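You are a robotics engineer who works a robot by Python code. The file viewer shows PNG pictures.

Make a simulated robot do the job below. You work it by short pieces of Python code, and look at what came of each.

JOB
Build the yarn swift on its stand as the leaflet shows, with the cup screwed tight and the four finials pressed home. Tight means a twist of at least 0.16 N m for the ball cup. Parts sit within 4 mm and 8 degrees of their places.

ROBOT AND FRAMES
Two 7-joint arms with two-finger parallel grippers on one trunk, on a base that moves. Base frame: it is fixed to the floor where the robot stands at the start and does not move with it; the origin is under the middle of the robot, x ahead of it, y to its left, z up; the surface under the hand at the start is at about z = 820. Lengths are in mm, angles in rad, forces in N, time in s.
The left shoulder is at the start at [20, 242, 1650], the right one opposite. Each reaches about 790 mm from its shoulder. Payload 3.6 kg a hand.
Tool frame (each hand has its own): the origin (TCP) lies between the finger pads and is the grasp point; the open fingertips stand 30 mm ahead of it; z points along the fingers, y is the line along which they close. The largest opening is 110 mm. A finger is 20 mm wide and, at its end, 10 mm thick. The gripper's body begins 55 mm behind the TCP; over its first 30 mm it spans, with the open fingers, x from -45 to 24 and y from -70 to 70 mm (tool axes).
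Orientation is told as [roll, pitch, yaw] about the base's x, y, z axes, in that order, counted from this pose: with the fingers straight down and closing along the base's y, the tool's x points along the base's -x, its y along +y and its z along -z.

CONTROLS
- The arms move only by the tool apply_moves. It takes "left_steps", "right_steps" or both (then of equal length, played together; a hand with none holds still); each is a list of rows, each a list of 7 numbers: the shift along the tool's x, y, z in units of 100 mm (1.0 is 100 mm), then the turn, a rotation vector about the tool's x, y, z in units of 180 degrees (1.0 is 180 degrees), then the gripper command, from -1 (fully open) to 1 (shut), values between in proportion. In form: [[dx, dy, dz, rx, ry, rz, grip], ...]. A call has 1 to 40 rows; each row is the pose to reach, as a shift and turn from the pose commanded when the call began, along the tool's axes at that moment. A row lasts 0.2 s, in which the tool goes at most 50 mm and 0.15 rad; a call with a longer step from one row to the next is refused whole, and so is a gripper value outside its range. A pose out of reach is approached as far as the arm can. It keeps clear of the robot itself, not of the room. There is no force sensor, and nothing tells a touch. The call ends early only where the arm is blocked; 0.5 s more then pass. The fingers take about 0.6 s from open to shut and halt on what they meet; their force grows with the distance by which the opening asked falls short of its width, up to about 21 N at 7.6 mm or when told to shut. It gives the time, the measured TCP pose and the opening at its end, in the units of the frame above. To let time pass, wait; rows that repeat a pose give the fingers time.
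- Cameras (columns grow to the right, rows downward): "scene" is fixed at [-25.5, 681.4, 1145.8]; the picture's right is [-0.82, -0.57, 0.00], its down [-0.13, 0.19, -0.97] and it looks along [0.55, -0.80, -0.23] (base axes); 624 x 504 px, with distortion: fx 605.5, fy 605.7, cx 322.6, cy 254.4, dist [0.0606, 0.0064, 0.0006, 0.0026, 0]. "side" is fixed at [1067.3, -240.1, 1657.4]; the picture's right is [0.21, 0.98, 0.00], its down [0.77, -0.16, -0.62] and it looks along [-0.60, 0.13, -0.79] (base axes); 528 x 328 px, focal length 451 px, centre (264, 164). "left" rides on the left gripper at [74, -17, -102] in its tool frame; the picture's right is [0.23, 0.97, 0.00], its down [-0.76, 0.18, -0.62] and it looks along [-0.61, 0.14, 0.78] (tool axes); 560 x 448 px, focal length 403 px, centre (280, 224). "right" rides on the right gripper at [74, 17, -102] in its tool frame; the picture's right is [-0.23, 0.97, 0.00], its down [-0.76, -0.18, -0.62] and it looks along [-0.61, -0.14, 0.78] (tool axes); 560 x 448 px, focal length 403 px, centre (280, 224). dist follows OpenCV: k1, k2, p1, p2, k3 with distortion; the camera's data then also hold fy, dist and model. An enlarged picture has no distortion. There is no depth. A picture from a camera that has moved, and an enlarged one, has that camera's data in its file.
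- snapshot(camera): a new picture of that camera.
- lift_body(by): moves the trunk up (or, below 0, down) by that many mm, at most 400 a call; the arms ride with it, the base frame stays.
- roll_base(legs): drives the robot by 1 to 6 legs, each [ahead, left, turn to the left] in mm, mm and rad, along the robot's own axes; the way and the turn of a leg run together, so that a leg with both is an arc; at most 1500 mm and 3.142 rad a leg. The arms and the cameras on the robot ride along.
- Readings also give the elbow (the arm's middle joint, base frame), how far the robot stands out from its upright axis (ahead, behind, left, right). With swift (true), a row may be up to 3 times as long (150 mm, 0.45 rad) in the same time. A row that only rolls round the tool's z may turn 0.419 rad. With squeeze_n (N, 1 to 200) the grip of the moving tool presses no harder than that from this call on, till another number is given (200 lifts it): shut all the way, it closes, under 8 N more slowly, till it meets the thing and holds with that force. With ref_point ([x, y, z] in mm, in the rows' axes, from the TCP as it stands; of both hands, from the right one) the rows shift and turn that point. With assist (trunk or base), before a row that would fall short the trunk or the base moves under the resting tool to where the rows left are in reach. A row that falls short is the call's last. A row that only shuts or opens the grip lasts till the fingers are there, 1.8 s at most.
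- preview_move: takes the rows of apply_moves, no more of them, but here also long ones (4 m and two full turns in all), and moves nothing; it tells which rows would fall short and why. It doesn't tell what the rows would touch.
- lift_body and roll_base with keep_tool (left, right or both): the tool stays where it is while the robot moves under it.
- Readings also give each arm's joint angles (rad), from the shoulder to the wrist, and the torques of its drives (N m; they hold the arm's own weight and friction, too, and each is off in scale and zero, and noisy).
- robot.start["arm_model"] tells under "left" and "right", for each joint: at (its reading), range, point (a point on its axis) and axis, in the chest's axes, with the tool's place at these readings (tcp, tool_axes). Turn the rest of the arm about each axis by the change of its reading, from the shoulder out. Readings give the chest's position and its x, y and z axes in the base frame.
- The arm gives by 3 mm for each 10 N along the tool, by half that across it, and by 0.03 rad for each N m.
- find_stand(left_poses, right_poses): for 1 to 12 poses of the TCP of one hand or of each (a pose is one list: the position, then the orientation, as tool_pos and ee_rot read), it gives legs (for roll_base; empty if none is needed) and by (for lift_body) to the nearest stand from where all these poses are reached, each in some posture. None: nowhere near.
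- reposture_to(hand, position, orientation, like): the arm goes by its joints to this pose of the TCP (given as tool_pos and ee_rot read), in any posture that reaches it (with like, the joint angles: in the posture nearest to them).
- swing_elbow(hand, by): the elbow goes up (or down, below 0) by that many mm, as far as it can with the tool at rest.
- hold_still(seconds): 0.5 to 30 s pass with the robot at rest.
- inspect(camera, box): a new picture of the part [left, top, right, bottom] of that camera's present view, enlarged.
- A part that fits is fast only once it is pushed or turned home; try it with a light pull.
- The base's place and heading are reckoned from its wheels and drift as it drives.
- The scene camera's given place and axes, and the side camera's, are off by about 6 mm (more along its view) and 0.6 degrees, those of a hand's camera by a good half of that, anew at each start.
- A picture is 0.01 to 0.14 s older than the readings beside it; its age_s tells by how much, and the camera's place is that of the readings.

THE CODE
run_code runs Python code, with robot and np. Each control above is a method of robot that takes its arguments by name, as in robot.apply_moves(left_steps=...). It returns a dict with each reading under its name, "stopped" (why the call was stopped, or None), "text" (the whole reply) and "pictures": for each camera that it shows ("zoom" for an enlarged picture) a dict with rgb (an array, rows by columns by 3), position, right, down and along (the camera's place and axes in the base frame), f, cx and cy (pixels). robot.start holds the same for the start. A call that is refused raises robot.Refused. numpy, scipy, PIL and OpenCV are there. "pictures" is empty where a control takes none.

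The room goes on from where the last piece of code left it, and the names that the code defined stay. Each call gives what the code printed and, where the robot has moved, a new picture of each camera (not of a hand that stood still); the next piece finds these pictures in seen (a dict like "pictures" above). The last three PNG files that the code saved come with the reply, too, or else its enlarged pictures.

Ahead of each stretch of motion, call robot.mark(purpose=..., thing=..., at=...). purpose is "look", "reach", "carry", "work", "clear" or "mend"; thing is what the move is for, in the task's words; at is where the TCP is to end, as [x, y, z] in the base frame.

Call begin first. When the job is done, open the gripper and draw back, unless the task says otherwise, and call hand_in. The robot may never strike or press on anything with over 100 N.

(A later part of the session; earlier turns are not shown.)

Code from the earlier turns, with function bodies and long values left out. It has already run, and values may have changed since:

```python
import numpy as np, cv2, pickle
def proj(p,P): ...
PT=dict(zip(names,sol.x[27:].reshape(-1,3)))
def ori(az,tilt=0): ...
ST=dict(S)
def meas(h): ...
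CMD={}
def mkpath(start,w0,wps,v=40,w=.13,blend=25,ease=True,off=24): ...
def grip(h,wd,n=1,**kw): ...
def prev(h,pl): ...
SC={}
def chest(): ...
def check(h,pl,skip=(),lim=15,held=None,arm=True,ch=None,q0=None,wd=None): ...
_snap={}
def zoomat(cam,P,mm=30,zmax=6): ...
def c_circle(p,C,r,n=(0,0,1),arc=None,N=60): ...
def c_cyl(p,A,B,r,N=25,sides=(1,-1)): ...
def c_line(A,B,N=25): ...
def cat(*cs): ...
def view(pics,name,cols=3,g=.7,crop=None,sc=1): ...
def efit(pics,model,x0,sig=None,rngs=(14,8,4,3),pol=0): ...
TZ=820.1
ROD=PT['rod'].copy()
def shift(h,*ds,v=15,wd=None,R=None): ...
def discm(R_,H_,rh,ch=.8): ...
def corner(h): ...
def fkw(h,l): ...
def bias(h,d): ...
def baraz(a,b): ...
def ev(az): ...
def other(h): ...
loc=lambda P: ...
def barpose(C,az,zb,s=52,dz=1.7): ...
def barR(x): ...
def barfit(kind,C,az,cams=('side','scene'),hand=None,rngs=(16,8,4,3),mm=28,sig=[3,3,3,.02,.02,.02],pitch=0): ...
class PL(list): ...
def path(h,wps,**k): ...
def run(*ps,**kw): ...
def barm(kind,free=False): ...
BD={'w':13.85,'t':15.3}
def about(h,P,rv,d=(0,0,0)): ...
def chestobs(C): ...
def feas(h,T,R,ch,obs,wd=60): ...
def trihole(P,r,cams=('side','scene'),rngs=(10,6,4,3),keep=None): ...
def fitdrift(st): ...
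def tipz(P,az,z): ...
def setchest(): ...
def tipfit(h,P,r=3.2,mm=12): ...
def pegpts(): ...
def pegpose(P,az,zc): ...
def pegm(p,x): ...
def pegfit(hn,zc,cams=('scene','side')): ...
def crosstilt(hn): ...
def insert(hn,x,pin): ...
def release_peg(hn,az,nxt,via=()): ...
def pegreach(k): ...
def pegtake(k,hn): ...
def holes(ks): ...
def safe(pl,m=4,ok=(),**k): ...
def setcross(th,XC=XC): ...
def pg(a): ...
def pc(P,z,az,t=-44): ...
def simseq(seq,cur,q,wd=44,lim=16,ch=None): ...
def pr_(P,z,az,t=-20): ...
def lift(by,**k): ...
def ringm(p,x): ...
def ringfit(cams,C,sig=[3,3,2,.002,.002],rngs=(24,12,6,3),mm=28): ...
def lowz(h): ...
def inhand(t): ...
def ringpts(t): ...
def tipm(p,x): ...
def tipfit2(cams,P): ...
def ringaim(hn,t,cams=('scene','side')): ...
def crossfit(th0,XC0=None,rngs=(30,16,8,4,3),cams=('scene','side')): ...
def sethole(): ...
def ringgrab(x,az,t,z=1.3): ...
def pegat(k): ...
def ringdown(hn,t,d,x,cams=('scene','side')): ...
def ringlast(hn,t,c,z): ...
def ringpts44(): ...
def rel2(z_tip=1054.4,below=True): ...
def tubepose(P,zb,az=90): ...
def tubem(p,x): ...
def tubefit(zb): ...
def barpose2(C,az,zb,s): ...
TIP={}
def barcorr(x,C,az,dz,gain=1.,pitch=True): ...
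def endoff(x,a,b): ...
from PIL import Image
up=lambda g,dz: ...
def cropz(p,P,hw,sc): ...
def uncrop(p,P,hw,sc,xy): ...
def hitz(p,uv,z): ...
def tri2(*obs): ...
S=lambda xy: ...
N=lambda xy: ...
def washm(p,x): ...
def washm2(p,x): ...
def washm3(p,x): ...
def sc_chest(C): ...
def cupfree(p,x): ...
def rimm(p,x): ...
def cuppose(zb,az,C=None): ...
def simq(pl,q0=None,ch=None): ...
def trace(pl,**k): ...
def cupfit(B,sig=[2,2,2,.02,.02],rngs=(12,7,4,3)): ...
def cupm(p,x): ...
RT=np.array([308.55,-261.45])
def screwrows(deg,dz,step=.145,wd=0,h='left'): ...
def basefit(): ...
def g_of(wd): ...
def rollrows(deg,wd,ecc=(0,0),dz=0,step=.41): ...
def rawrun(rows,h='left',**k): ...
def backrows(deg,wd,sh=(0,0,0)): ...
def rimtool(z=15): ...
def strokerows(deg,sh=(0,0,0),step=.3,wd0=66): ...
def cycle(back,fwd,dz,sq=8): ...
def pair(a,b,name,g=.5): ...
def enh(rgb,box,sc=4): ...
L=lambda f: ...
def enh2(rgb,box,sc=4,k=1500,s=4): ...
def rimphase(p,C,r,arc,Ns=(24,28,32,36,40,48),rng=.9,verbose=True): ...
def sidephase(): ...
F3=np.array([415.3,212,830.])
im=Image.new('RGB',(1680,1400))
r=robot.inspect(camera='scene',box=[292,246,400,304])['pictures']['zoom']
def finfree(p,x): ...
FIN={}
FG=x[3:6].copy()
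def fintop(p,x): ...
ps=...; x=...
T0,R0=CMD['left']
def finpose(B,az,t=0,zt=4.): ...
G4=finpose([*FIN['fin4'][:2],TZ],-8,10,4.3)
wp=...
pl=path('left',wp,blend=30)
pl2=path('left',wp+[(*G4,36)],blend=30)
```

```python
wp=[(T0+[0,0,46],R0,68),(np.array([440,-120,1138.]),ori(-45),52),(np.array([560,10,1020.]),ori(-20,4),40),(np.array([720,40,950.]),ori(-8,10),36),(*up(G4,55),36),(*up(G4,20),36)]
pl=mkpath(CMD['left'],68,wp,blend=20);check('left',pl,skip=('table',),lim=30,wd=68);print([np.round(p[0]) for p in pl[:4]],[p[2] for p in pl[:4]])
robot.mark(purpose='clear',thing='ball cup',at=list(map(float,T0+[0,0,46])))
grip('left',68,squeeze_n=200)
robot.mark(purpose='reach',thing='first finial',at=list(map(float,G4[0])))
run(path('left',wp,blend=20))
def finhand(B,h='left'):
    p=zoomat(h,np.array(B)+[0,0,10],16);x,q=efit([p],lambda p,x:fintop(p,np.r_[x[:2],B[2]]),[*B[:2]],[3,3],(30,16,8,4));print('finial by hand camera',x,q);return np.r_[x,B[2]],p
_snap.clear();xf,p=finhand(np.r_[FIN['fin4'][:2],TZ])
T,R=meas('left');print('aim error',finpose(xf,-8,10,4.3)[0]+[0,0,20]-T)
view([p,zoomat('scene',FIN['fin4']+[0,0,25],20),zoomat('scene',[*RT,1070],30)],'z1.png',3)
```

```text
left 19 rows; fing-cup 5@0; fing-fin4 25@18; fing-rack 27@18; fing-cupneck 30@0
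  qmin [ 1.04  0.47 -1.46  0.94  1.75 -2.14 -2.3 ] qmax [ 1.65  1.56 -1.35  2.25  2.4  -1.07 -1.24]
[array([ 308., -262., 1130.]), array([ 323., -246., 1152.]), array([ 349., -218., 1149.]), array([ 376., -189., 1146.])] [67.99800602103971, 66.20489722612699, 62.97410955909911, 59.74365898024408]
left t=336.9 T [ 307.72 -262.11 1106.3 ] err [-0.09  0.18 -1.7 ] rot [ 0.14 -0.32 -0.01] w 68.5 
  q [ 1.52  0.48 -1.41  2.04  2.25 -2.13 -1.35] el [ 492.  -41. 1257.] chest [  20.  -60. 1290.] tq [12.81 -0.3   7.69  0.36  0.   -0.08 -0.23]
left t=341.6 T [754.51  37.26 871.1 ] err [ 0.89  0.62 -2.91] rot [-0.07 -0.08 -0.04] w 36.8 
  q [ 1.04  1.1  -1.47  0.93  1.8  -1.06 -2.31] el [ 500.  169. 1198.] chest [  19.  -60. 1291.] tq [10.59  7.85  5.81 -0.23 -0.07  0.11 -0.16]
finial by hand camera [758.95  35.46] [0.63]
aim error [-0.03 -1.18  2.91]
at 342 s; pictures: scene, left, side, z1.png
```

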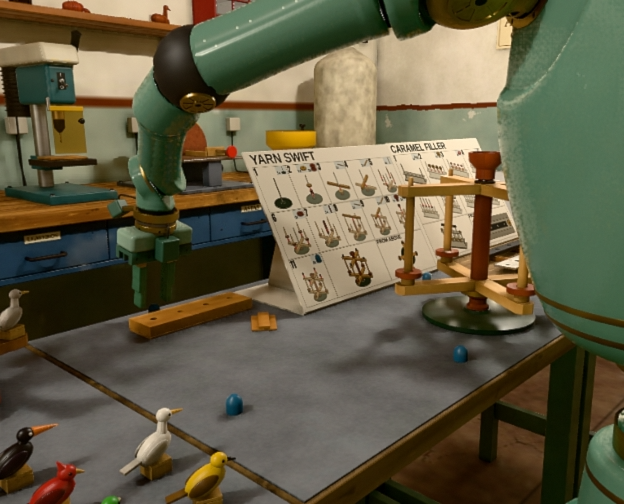

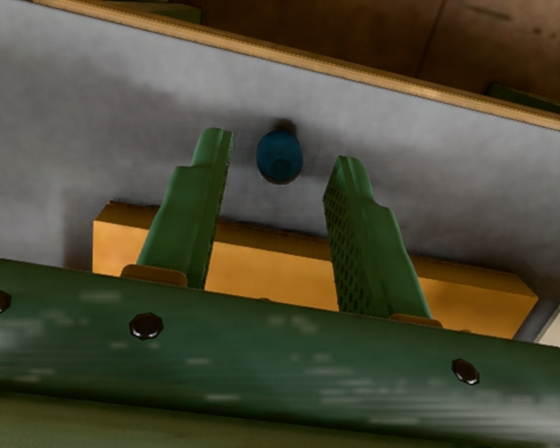

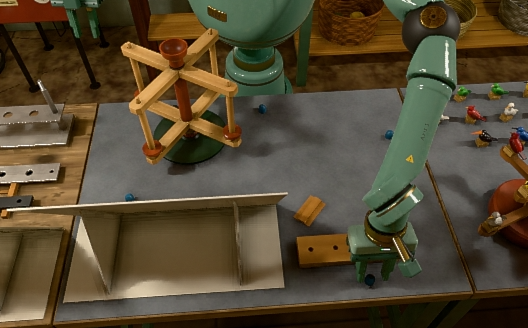

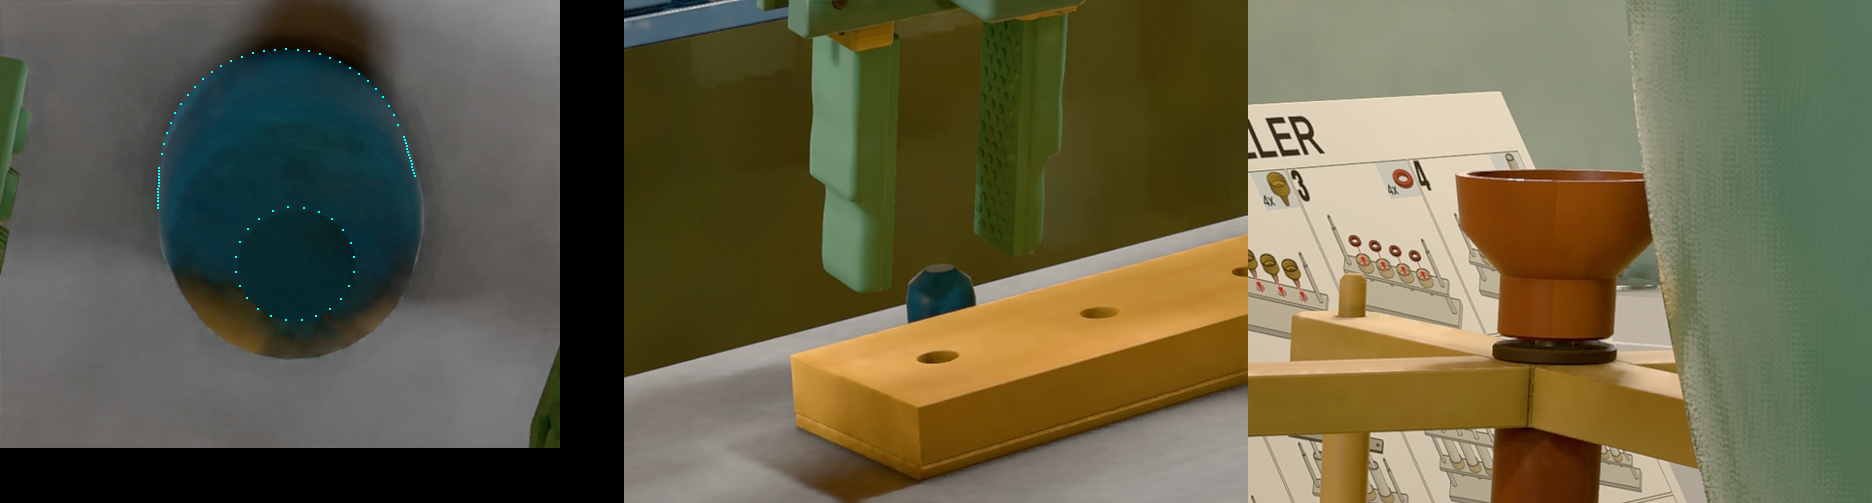

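```python
run(shift('left',[0,-1.0,-8],[0,-1.0,-17],v=12,wd=33))
print('z of TCP wanted',G4[0][2])
grip('left',0)
_snap.clear();view([zoomat('left',FIN['fin4']+[0,0,10],22),zoomat('scene',FIN['fin4']+[0,0,20],20),zoomat('side',FIN['fin4']+[0,0,10],20)],'z1.png',3)
```

```text
left t=342.5 T [754.27  34.16 854.5 ] err [ 0.66 -1.48 -2.51] rot [-0.12 -0.07 -0.05] w 32.9 
  q [ 1.01  1.05 -1.46  0.86  1.81 -1.03 -2.35] el [ 500.  153. 1190.] chest [  19.  -60. 1291.] tq [10.71  8.3   5.44 -0.41 -0.15  0.16 -0.11]
z of TCP wanted 854.0050015783174
left t=343.0 T [753.65  34.95 855.3 ] err [ 0.04 -0.7  -1.71] rot [-0.12 -0.07 -0.05] w 17.1 
  q [ 1.01  1.05 -1.46  0.86  1.81 -1.03 -2.35] el [ 500.  156. 1186.] chest [  19.  -60. 1291.] tq [10.26  8.27  5.71 -0.47 -0.07  0.07 -0.16]
at 343 s; pictures: scene, left, side, z1.png
```

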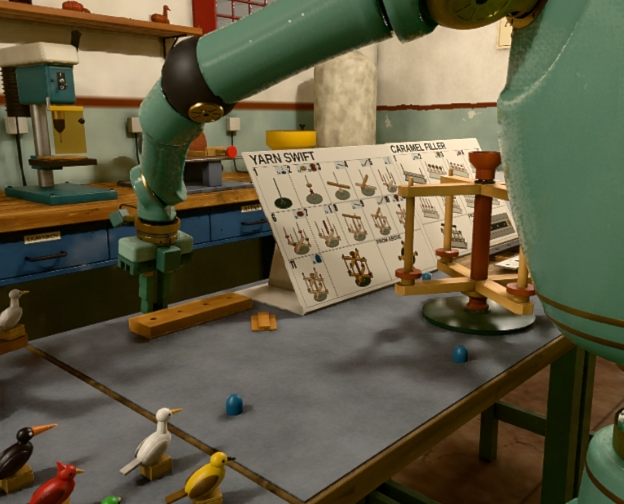

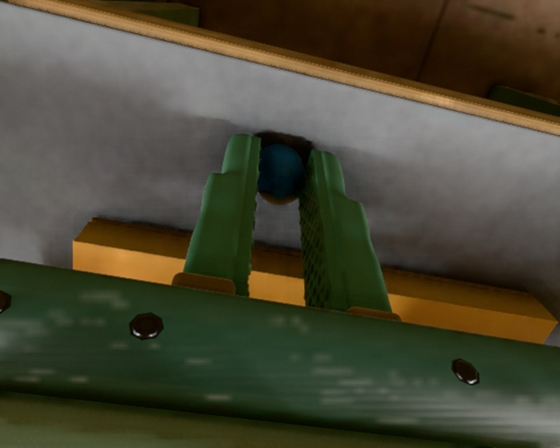

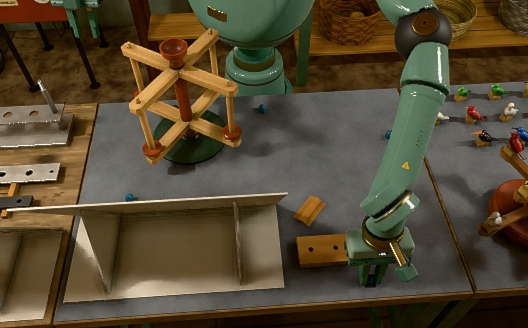

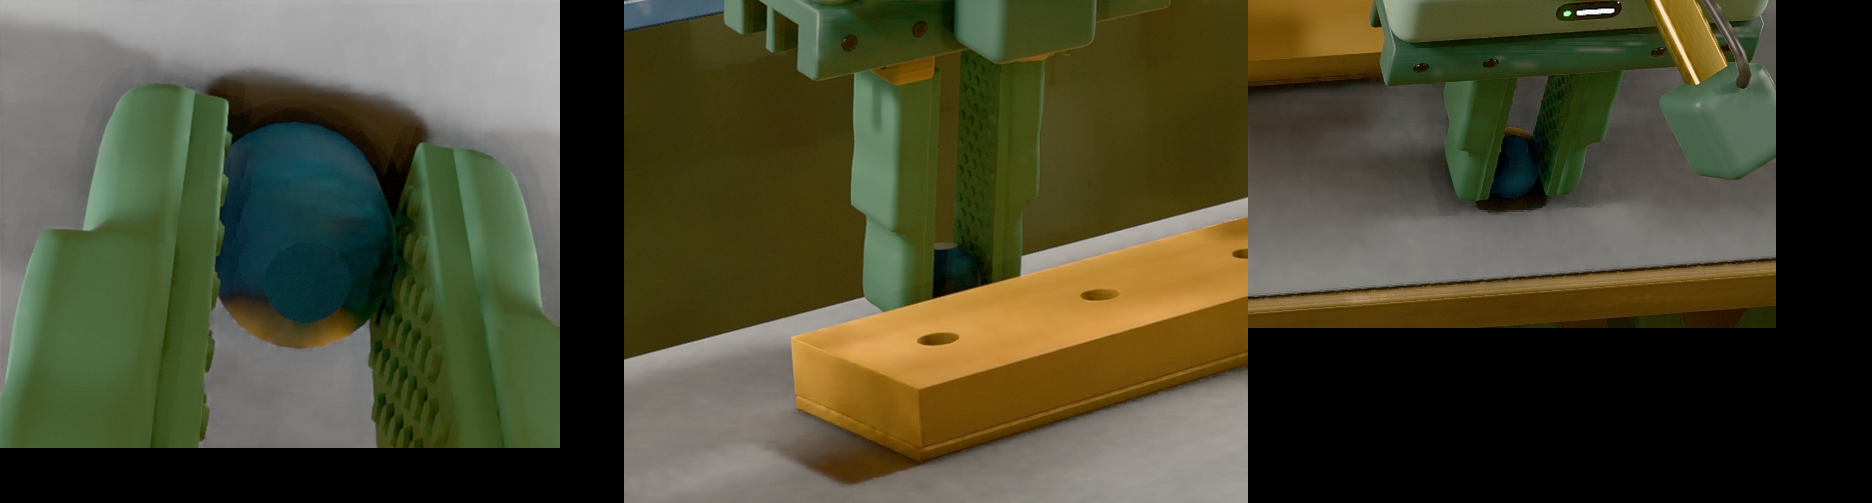

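```python
T0,R0=CMD['left'];SC.pop('fin4')
HFIN=np.array([[r*np.cos(a),r*np.sin(a),z] for r,z in((9.5,35),) for a in np.linspace(0,6.28,9)])
wp=[(T0+[0,0,55],R0),(np.array([640,10,935.]),ori(-8,10)),(np.array([480,-75,965.]),ori(-8,10))]
pl=path('left',wp,blend=30);safe(pl,m=10,held=HFIN,wd=18,skip=('table',),lim=35)
robot.mark(purpose='carry',thing='first finial',at=list(map(float,finpose([*TIP['D'][:2],1043],-8,10)[0])))
run(pl)
lift(160)
_snap.clear()
for k in 'ABCD':
    x,q,pp=tipfit2(('scene','side'),TIP[k]); print(k,x-TIP[k])
```

```text
left 10 rows; fing-rack 25@0; held-rack 28@1; upper-chest 32@9
  qmin [ 1.05  1.11 -1.56  0.95  1.47 -1.61 -2.29] qmax [ 1.18  1.4  -1.46  2.23  1.8  -1.08 -0.91]
left t=345.4 T [480.89 -77.34 963.1 ] err [ 0.89 -2.34 -1.9 ] rot [-0.07 -0.08 -0.04] w 17.1 
  q [ 1.21  1.25 -1.59  2.23  1.49 -1.61 -0.91] el [ 499.  202. 1234.] chest [  19.  -59. 1287.] tq [ 8.    3.44  7.17  1.63 -0.08 -0.03 -0.16]
left t=347.9 T [ 481.03  -74.44 1122.4 ] err [0. 0. 0.] rot [0. 0. 0.] w 17.1 
  q [ 0.92  1.2  -1.3   2.15  1.52 -1.7  -0.96] el [ 482.  212. 1369.] chest [   5.  -44. 1448.] tq [ 8.43  5.67  7.3   2.46 -0.08 -0.19 -0.12]
tip ('scene', 'side') [ 215.39 -177.51 1054.46] [0.84, 0.65]
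A [-0.06 -0.19 -0.03]
tip ('scene', 'side') [ 226.07 -355.25 1054.39] [0.79, 0.68]
B [ 0.55 -0.11  0.22]
tip ('scene', 'side') [ 400.33 -344.87 1054.15] [0.56, 0.55]
C [0.12 0.24 0.05]
tip ('scene', 'side') [ 389.91 -167.06 1054.28] [0.82, 0.66]
D [-0.02  0.03  0.01]
at 348 s; pictures: scene, right, left, side, 1545_zoom.png, 1546_zoom.png, 1547_zoom.png
```

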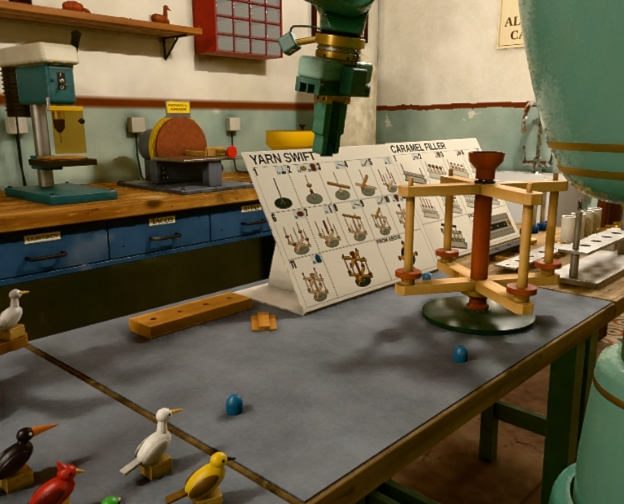

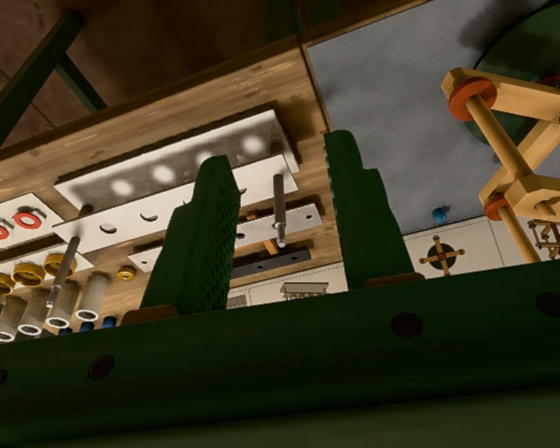

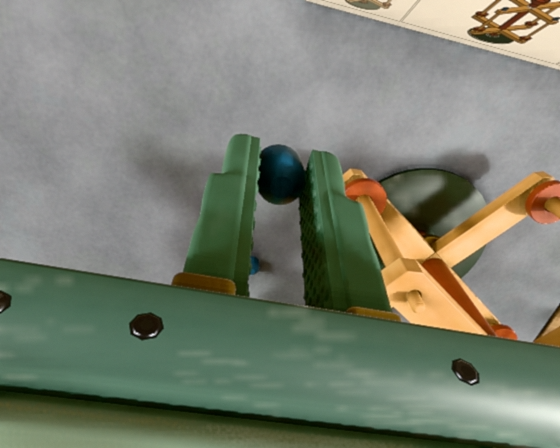

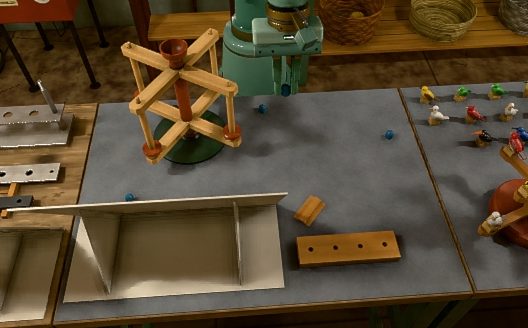

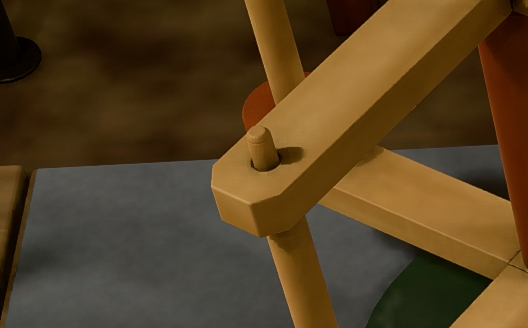

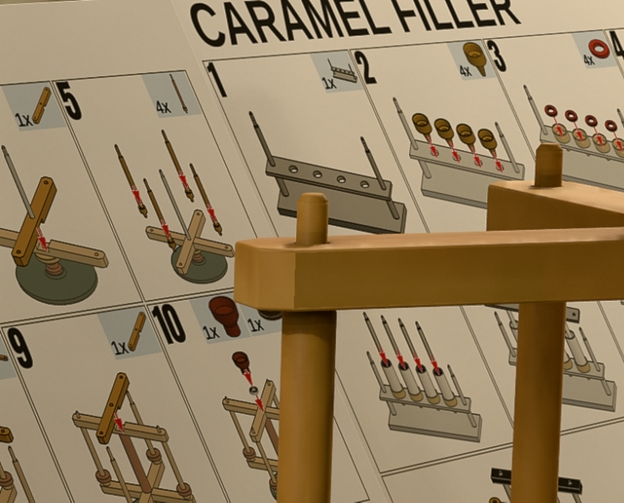

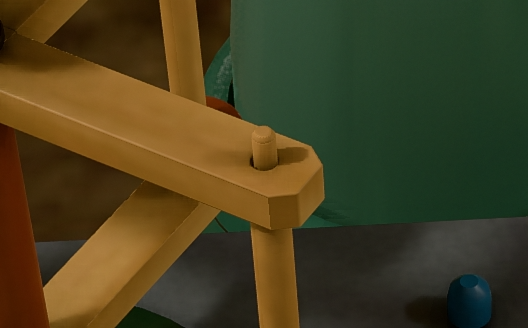

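```python
def tipm(p,x): return cat(c_cyl(p,[*x[:2],x[2]-11],[*x[:2],x[2]-2],4.0,14),c_circle(p,x[:3]-[0,0,.3],2.9,arc=(120,240),N=10))
def tipfit3(k):
    pp=[zoomat(c,TIP[k]-[0,0,4],12) for c in('scene','side')];x,q=efit(pp,tipm,TIP[k],[1.5,1.5,.4],(6,4,3));print('tip',k,x,q);return x,pp
for k in 'ABCD': TIP[k]=tipfit3(k)[0].copy()
def finm(hc=3.):
    def m(p,x):
        B=x[:3];n=np.array([0,0,1.]);low=(p['position'][2]-x[2])/np.linalg.norm(p['position']-x[:3])<.3
        return cat(c_circle(p,B+n*.3,FG[0]-.15,n,(-60,60) if low else (-70,70),30),c_cyl(p,B+n*.8,B+n*hc,FG[0],10 if low else 4))
    return m
def finfit(B,hc=3.,rngs=(16,9,5,3),sig=[3,3,3]):
    _snap.clear();ps=[zoomat(c,np.array(B)+[0,0,3],12) for c in('scene','side')]
    x,q=efit(ps,finm(hc),[*B],sig,rngs);print('finial',x,q);return x,ps
def finguess(h,t,zt):
    T,R=meas(h);return T+R[:,2]*26-[0,0,zt+4]
def finview(ps,B,name='z1.png'):
    view(ps,name,2)
    im=Image.open(name);W=Image.new('RGB',(1600,800));o=0
    for i,p in enumerate(ps):
        uv=np.ravel(proj(p,np.array(B,float)));hw=(100,70)[i]
        W.paste(im.crop((int(624*i+uv[0]-hw),int(uv[1]-hw),int(624*i+uv[0]+hw),int(uv[1]+hw))).resize((800,800),Image.BICUBIC),(800*i,0))
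    W.save(name)
xf,ps=finfit(finguess('left',10,5));finview(ps,xf)
print(xf-finguess('left',10,5))
```

```text
tip A [ 215.43 -177.5  1054.5 ] [0.97, 0.82]
tip B [ 226.07 -355.22 1054.41] [1.0, 0.97]
tip C [ 400.32 -344.79 1054.17] [1.0, 0.61]
tip D [ 390.07 -167.06 1054.31] [0.89, 0.92]
finial [ 484.02  -74.43 1088.14] [1.0, 0.84]
[-1.51  0.67  0.34]
at 348 s; pictures: z1.png
```

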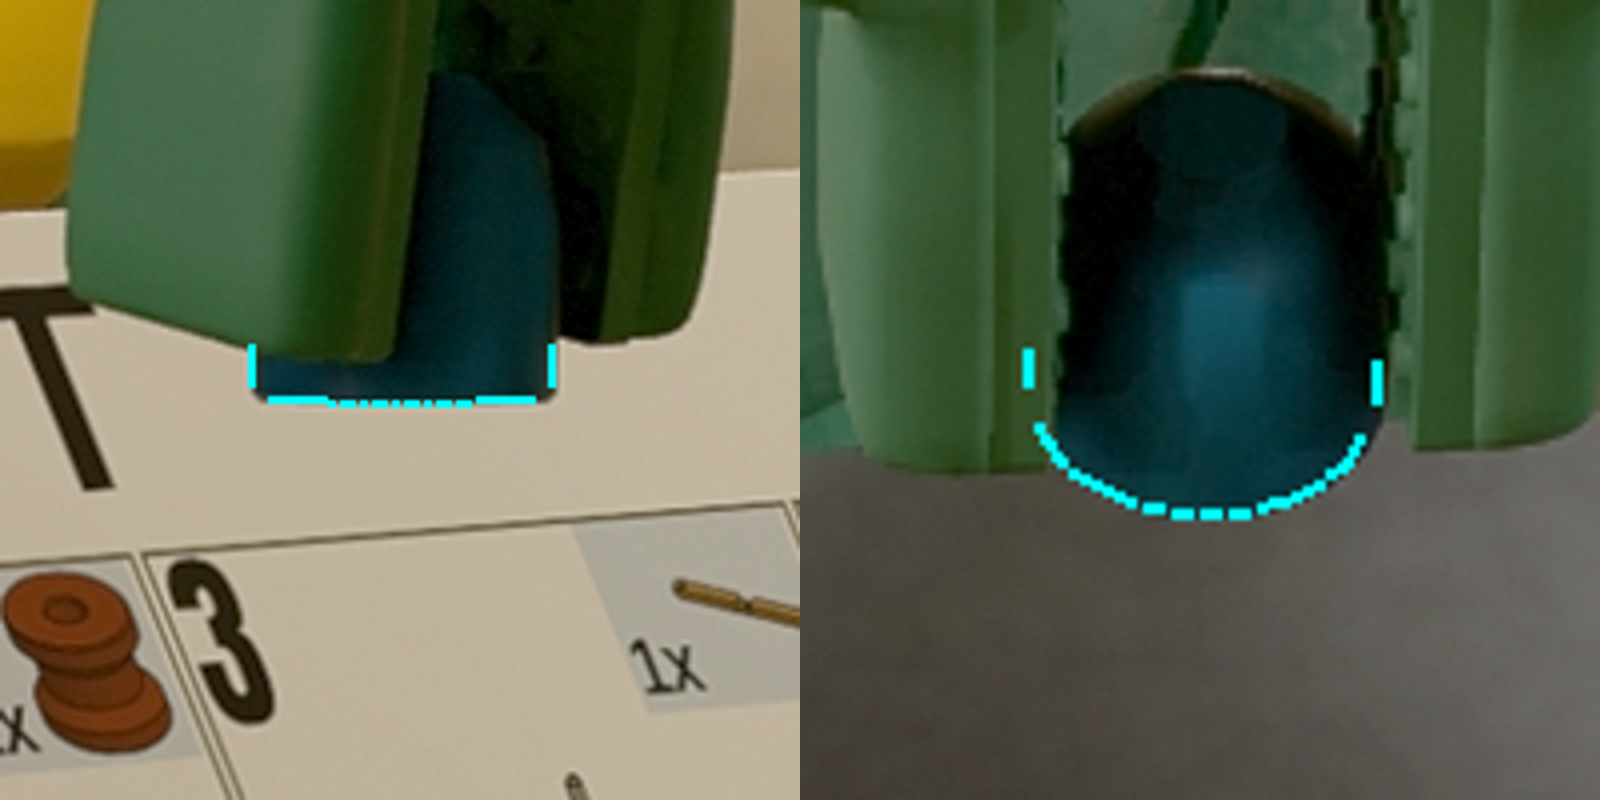

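```python
d=TIP['D']+[0,0,9]-xf
pl=shift('left',d*[1,1,0]+[0,0,-10],d,v=35);pl=path('left',[(CMD['left'][0]+d*[1,1,0]+[0,0,-8],CMD['left'][1]),(CMD['left'][0]+d,CMD['left'][1])],blend=12)
safe(pl,m=5,held=HFIN,wd=18,lim=25)
run(pl)
xf,ps=finfit(TIP['D']+[0,0,9],rngs=(20,12,6,3));finview(ps,xf);print('off',xf-TIP['D'])
```

```text
left 5 rows; held-pg0 7@4; fing-pg0 13@4; held-U2 19@4; fing-U2 24@4
  qmin [ 0.93  0.79 -1.41  2.09  1.52 -1.97 -0.88] qmax [ 0.99  1.15 -1.32  2.16  1.57 -1.75 -0.53]
left t=349.3 T [ 385.28 -166.21 1097.7 ] err [-1.8   0.85  0.13] rot [-0.06  0.01 -0.01] w 17.1 
  q [ 0.96  0.79 -1.42  2.09  1.52 -1.94 -0.55] el [ 478.   99. 1311.] chest [   5.  -44. 1447.] tq [ 9.6   2.63  7.09  2.56 -0.23 -0.1  -0.16]
finial [ 390.37 -167.17 1063.43] [1.0, 0.84]
off [ 0.3  -0.12  9.12]
at 349 s; pictures: scene, left, side, z1.png
```

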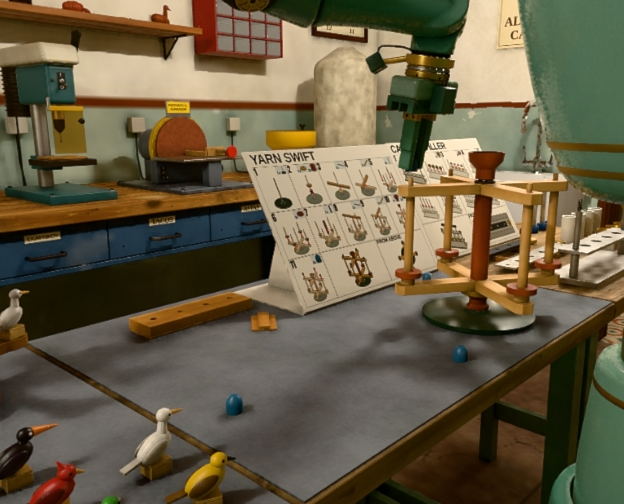

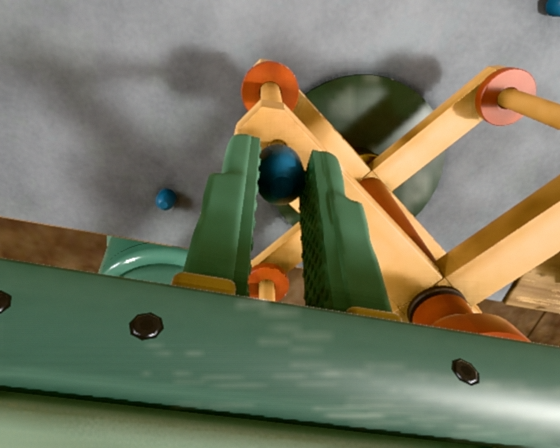

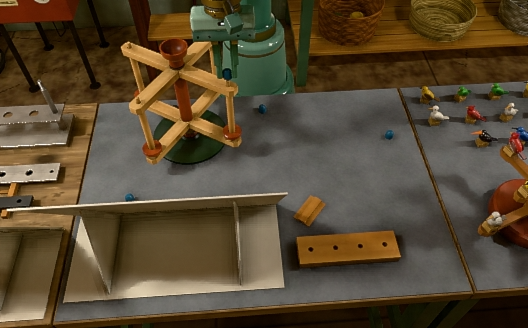

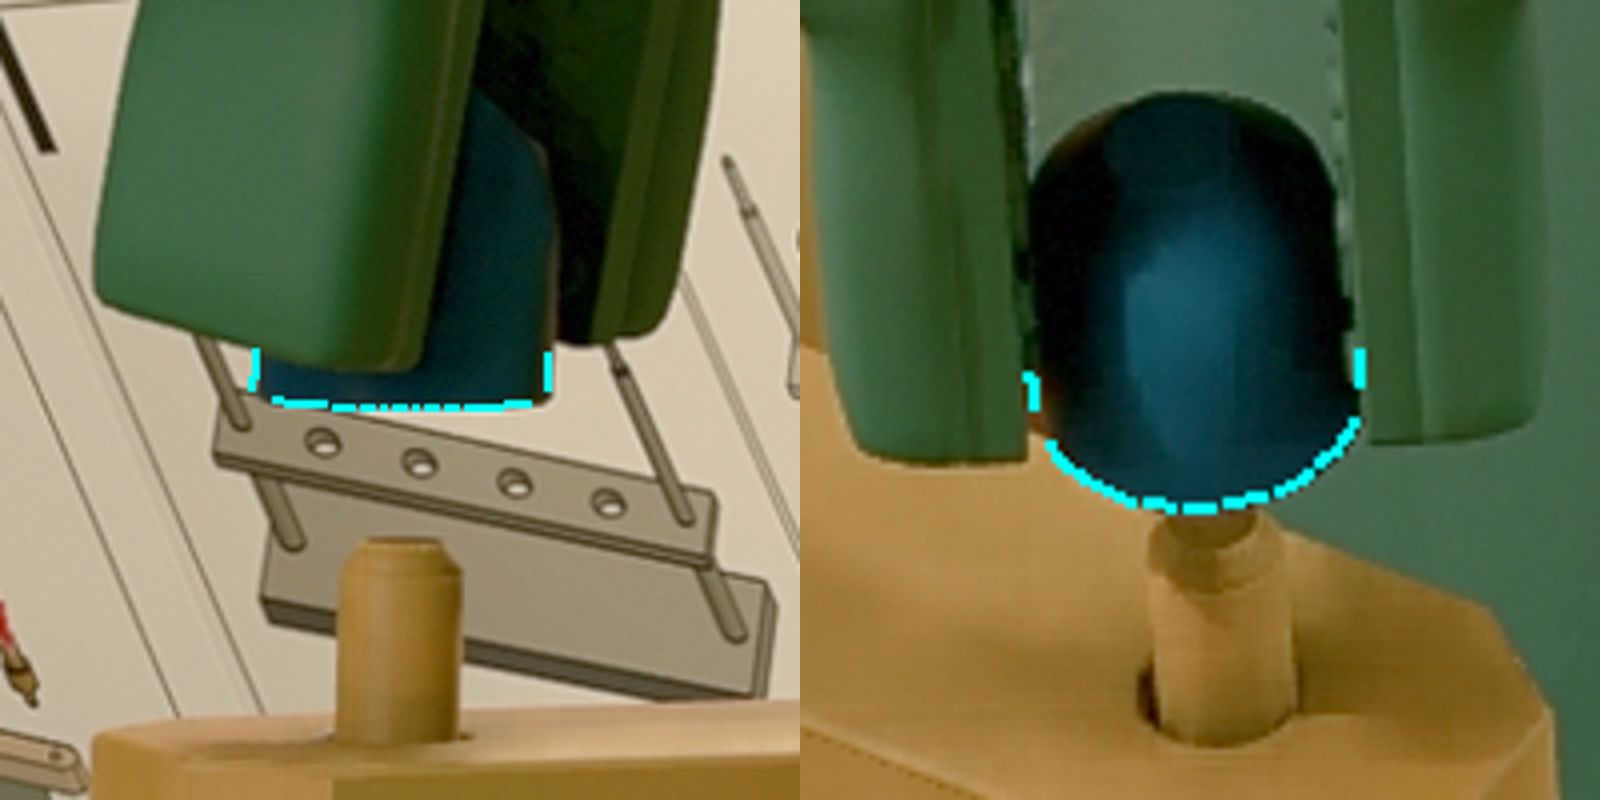

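```python
run(shift('left',[-.2,.1,-6],[-.2,.1,-13],v=6))
xf,ps=finfit(TIP['D']+[0,0,-3.5],rngs=(14,8,5,3));finview(ps,xf);print('off',xf-TIP['D'])
```

```text
left t=350.4 T [ 387.41 -167.37 1084.1 ] err [ 0.53 -0.4  -0.47] rot [0. 0. 0.] w 17.1 
  q [ 0.93  0.79 -1.42  2.07  1.47 -1.91 -0.57] el [ 473.   97. 1308.] chest [   5.  -43. 1448.] tq [ 9.63  2.11  6.75  3.   -0.19 -0.09 -0.2 ]
finial [ 390.37 -167.39 1050.07] [0.88, 0.84]
off [ 0.3  -0.33 -4.25]
at 350 s; pictures: scene, left, side, z1.png
```

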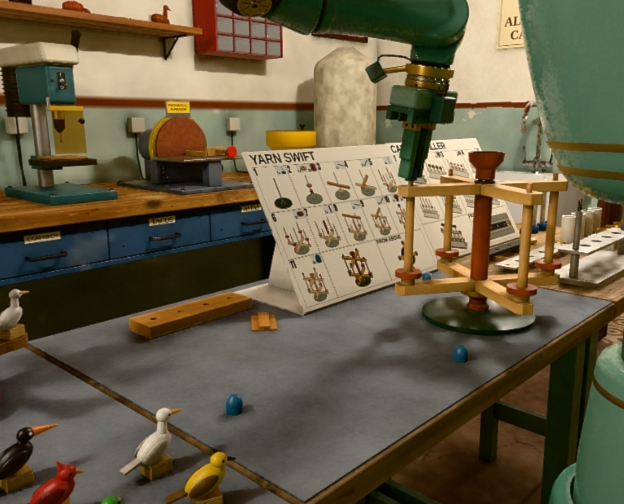

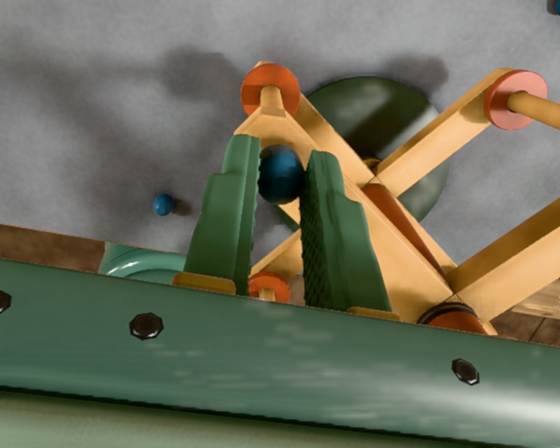

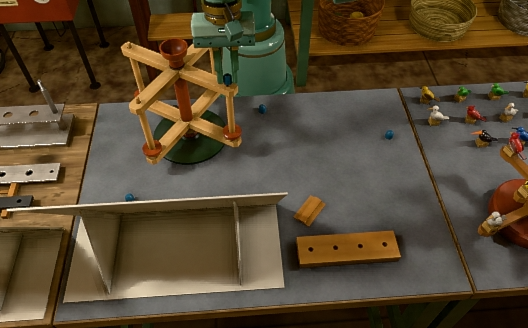

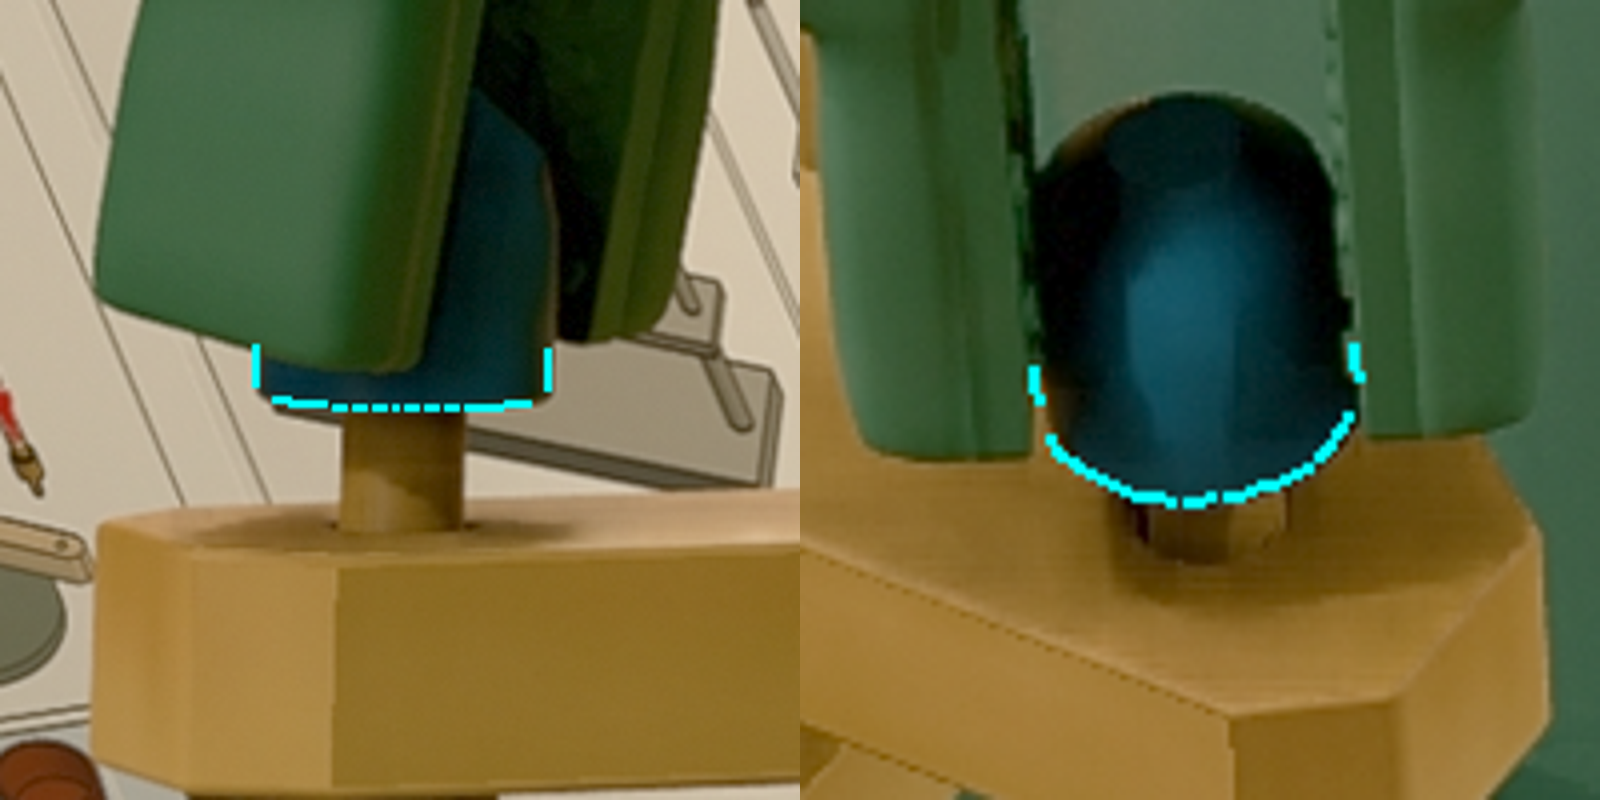

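```python
robot.mark(purpose='work',thing='first finial',at=list(map(float,CMD['left'][0]+[0,0,-8])))
tq0=np.array(ST['left_joint torques'])
run(shift('left',[0,0,-9.5],v=3.2))
def force(h,tq0):
    "rough tool force from the change of joint torques"
    C,H=chest();q=np.array(ST[h+'_joint angles']);return np.array(ST[h+'_joint torques'])-tq0
print(force('left',tq0))
xf,ps=finfit(TIP['D']+[0,0,-10],rngs=(14,8,5,3));finview(ps,xf);print('off',xf-TIP['D'])
```

```text
left t=351.6 T [ 386.58 -166.19 1075.8 ] err [-0.3   0.78  0.73] rot [-0.07 -0.11 -0.01] w 17.1 
  q [ 0.92  0.78 -1.43  2.05  1.44 -1.89 -0.58] el [ 470.  100. 1303.] chest [   5.  -43. 1448.] tq [ 8.63  1.69  6.07  2.63  0.02  0.   -0.23]
[-1.   -0.42 -0.68 -0.37  0.21  0.09 -0.03]
finial [ 390.26 -167.12 1041.46] [1.0, 0.84]
off [  0.19  -0.06 -12.85]
at 352 s; pictures: scene, left, side, z1.png
```

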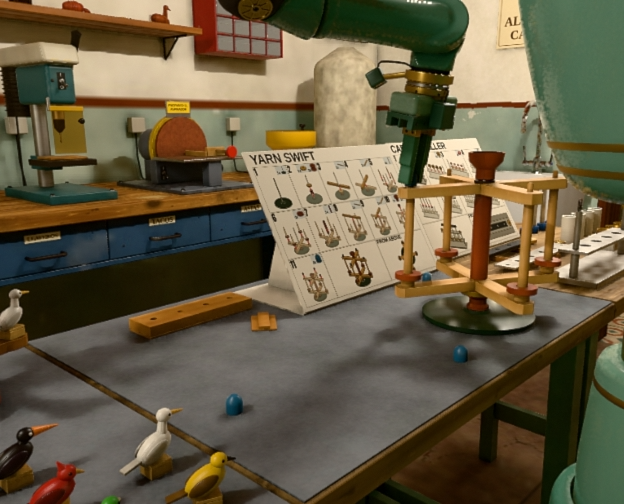

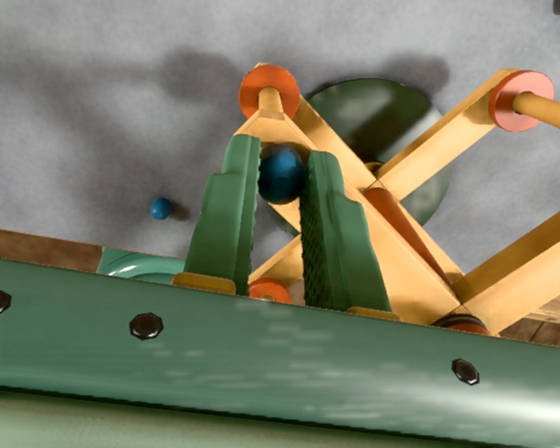

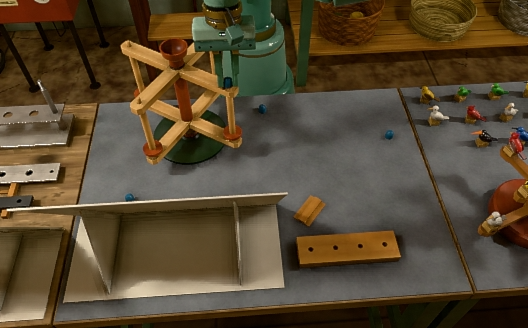

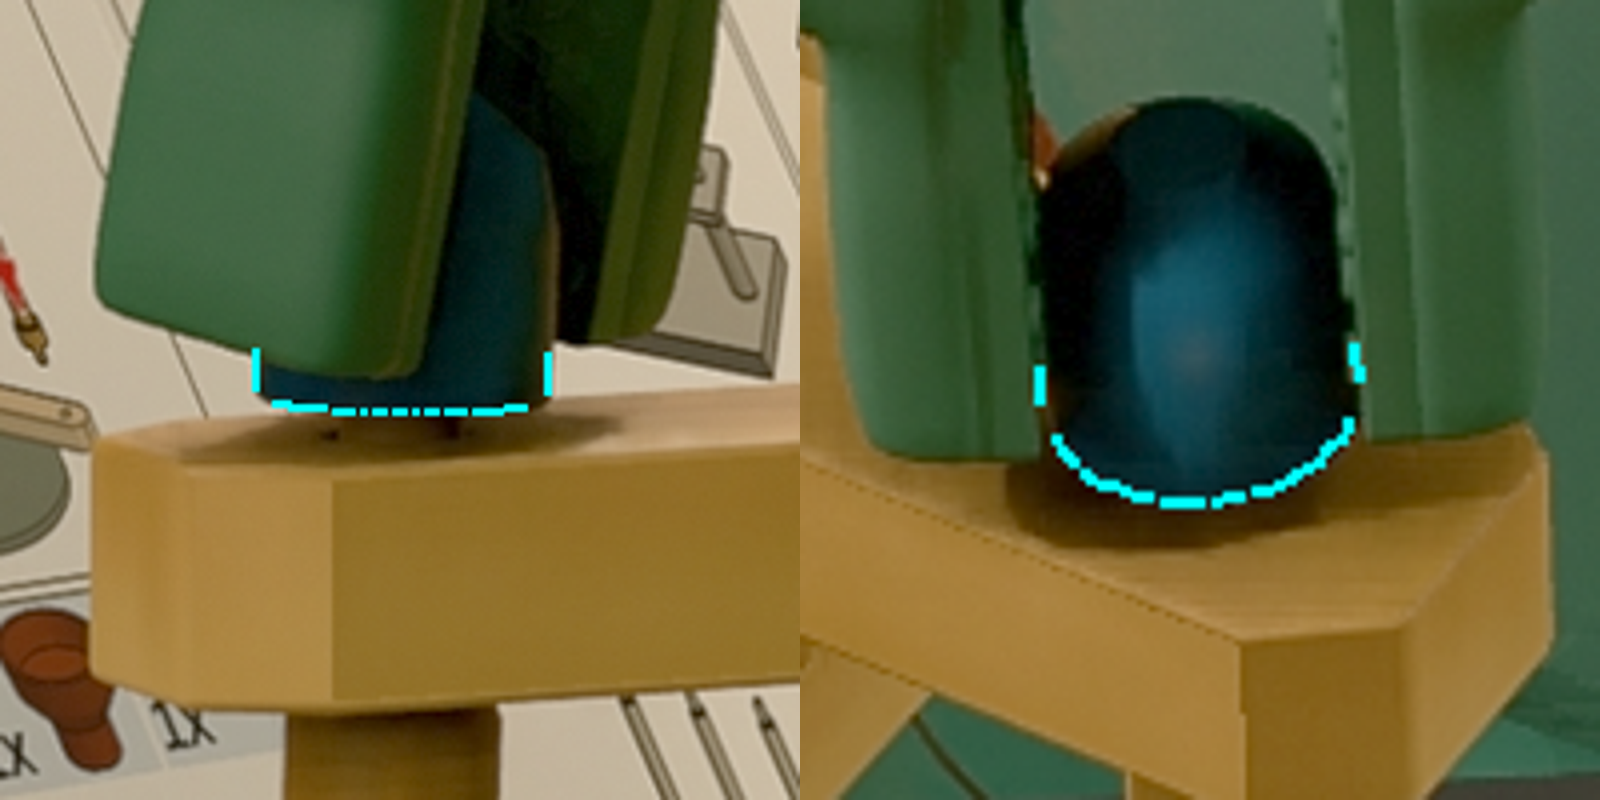

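```python
def armend(k,B,z0=1025.5,pitch=0):
    "height of the upper arm's top at peg k, from its edges near that end"
    a=np.degrees(np.arctan2(*(TIP[k][:2]-RT)[::-1]));ps=[zoomat(c,np.array(B)+[0,0,-5],12) for c in('scene','side')]
    def m(p,x):
        R=barR([0,0,0,np.radians(a),x[3],0]);W=lambda *v:x[:3]+R@np.array(v,float);v=(p['position']-x[:3])@R;s=np.sign(v[1]);w,t=BD['w'],BD['t']
        return cat(c_line(W(-45,w*s,0),W(6,w*s,0),30),c_line(W(-45,-w*s,t),W(-18,-w*s,t),16))
    x,q=efit(ps,m,[B[0],B[1],z0,pitch],[.3,.3,3,.03],(14,8,4,3));print('arm bottom at peg',x[2],'pitch',np.degrees(x[3]),q,'finial over arm bottom',B[2]-x[2]);return x,ps
xa,pa=armend('D',xf,1024.5,.02)
run(shift('left',[0,0,-4],v=2))
print(force('left',tq0))
xf,ps=finfit(TIP['D']+[0,0,-14.5],rngs=(14,8,5,3));finview(ps,xf);print('off',xf-TIP['D'])
xa,pa=armend('D',xf,1023.5,.03);view(pa,'z2.png',2)
```

```text
arm bottom at peg 1023.8880335724248 pitch 1.6891138383909243 [0.91, 0.89] finial over arm bottom 17.570221294439307
left t=352.5 T [ 387.11 -167.38 1073.7 ] err [ 0.23 -0.41  2.63] rot [-0.06  0.01 -0.01] w 17.1 
  q [ 0.91  0.78 -1.43  2.04  1.43 -1.88 -0.59] el [ 472.  100. 1300.] chest [   5.  -42. 1448.] tq [ 8.27  1.65  5.62  2.61  0.1   0.11 -0.2 ]
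[-1.36 -0.46 -1.13 -0.39  0.29  0.2   0.  ]
finial [ 390.85 -168.06 1036.54] [0.5, 0.58]
off [  0.77  -1.01 -17.77]
arm bottom at peg 1022.0413639556311 pitch 3.2457818854190124 [0.83, 0.2] finial over arm bottom 14.502889019116537
at 352 s; pictures: scene, side, z1.png, z2.png
```

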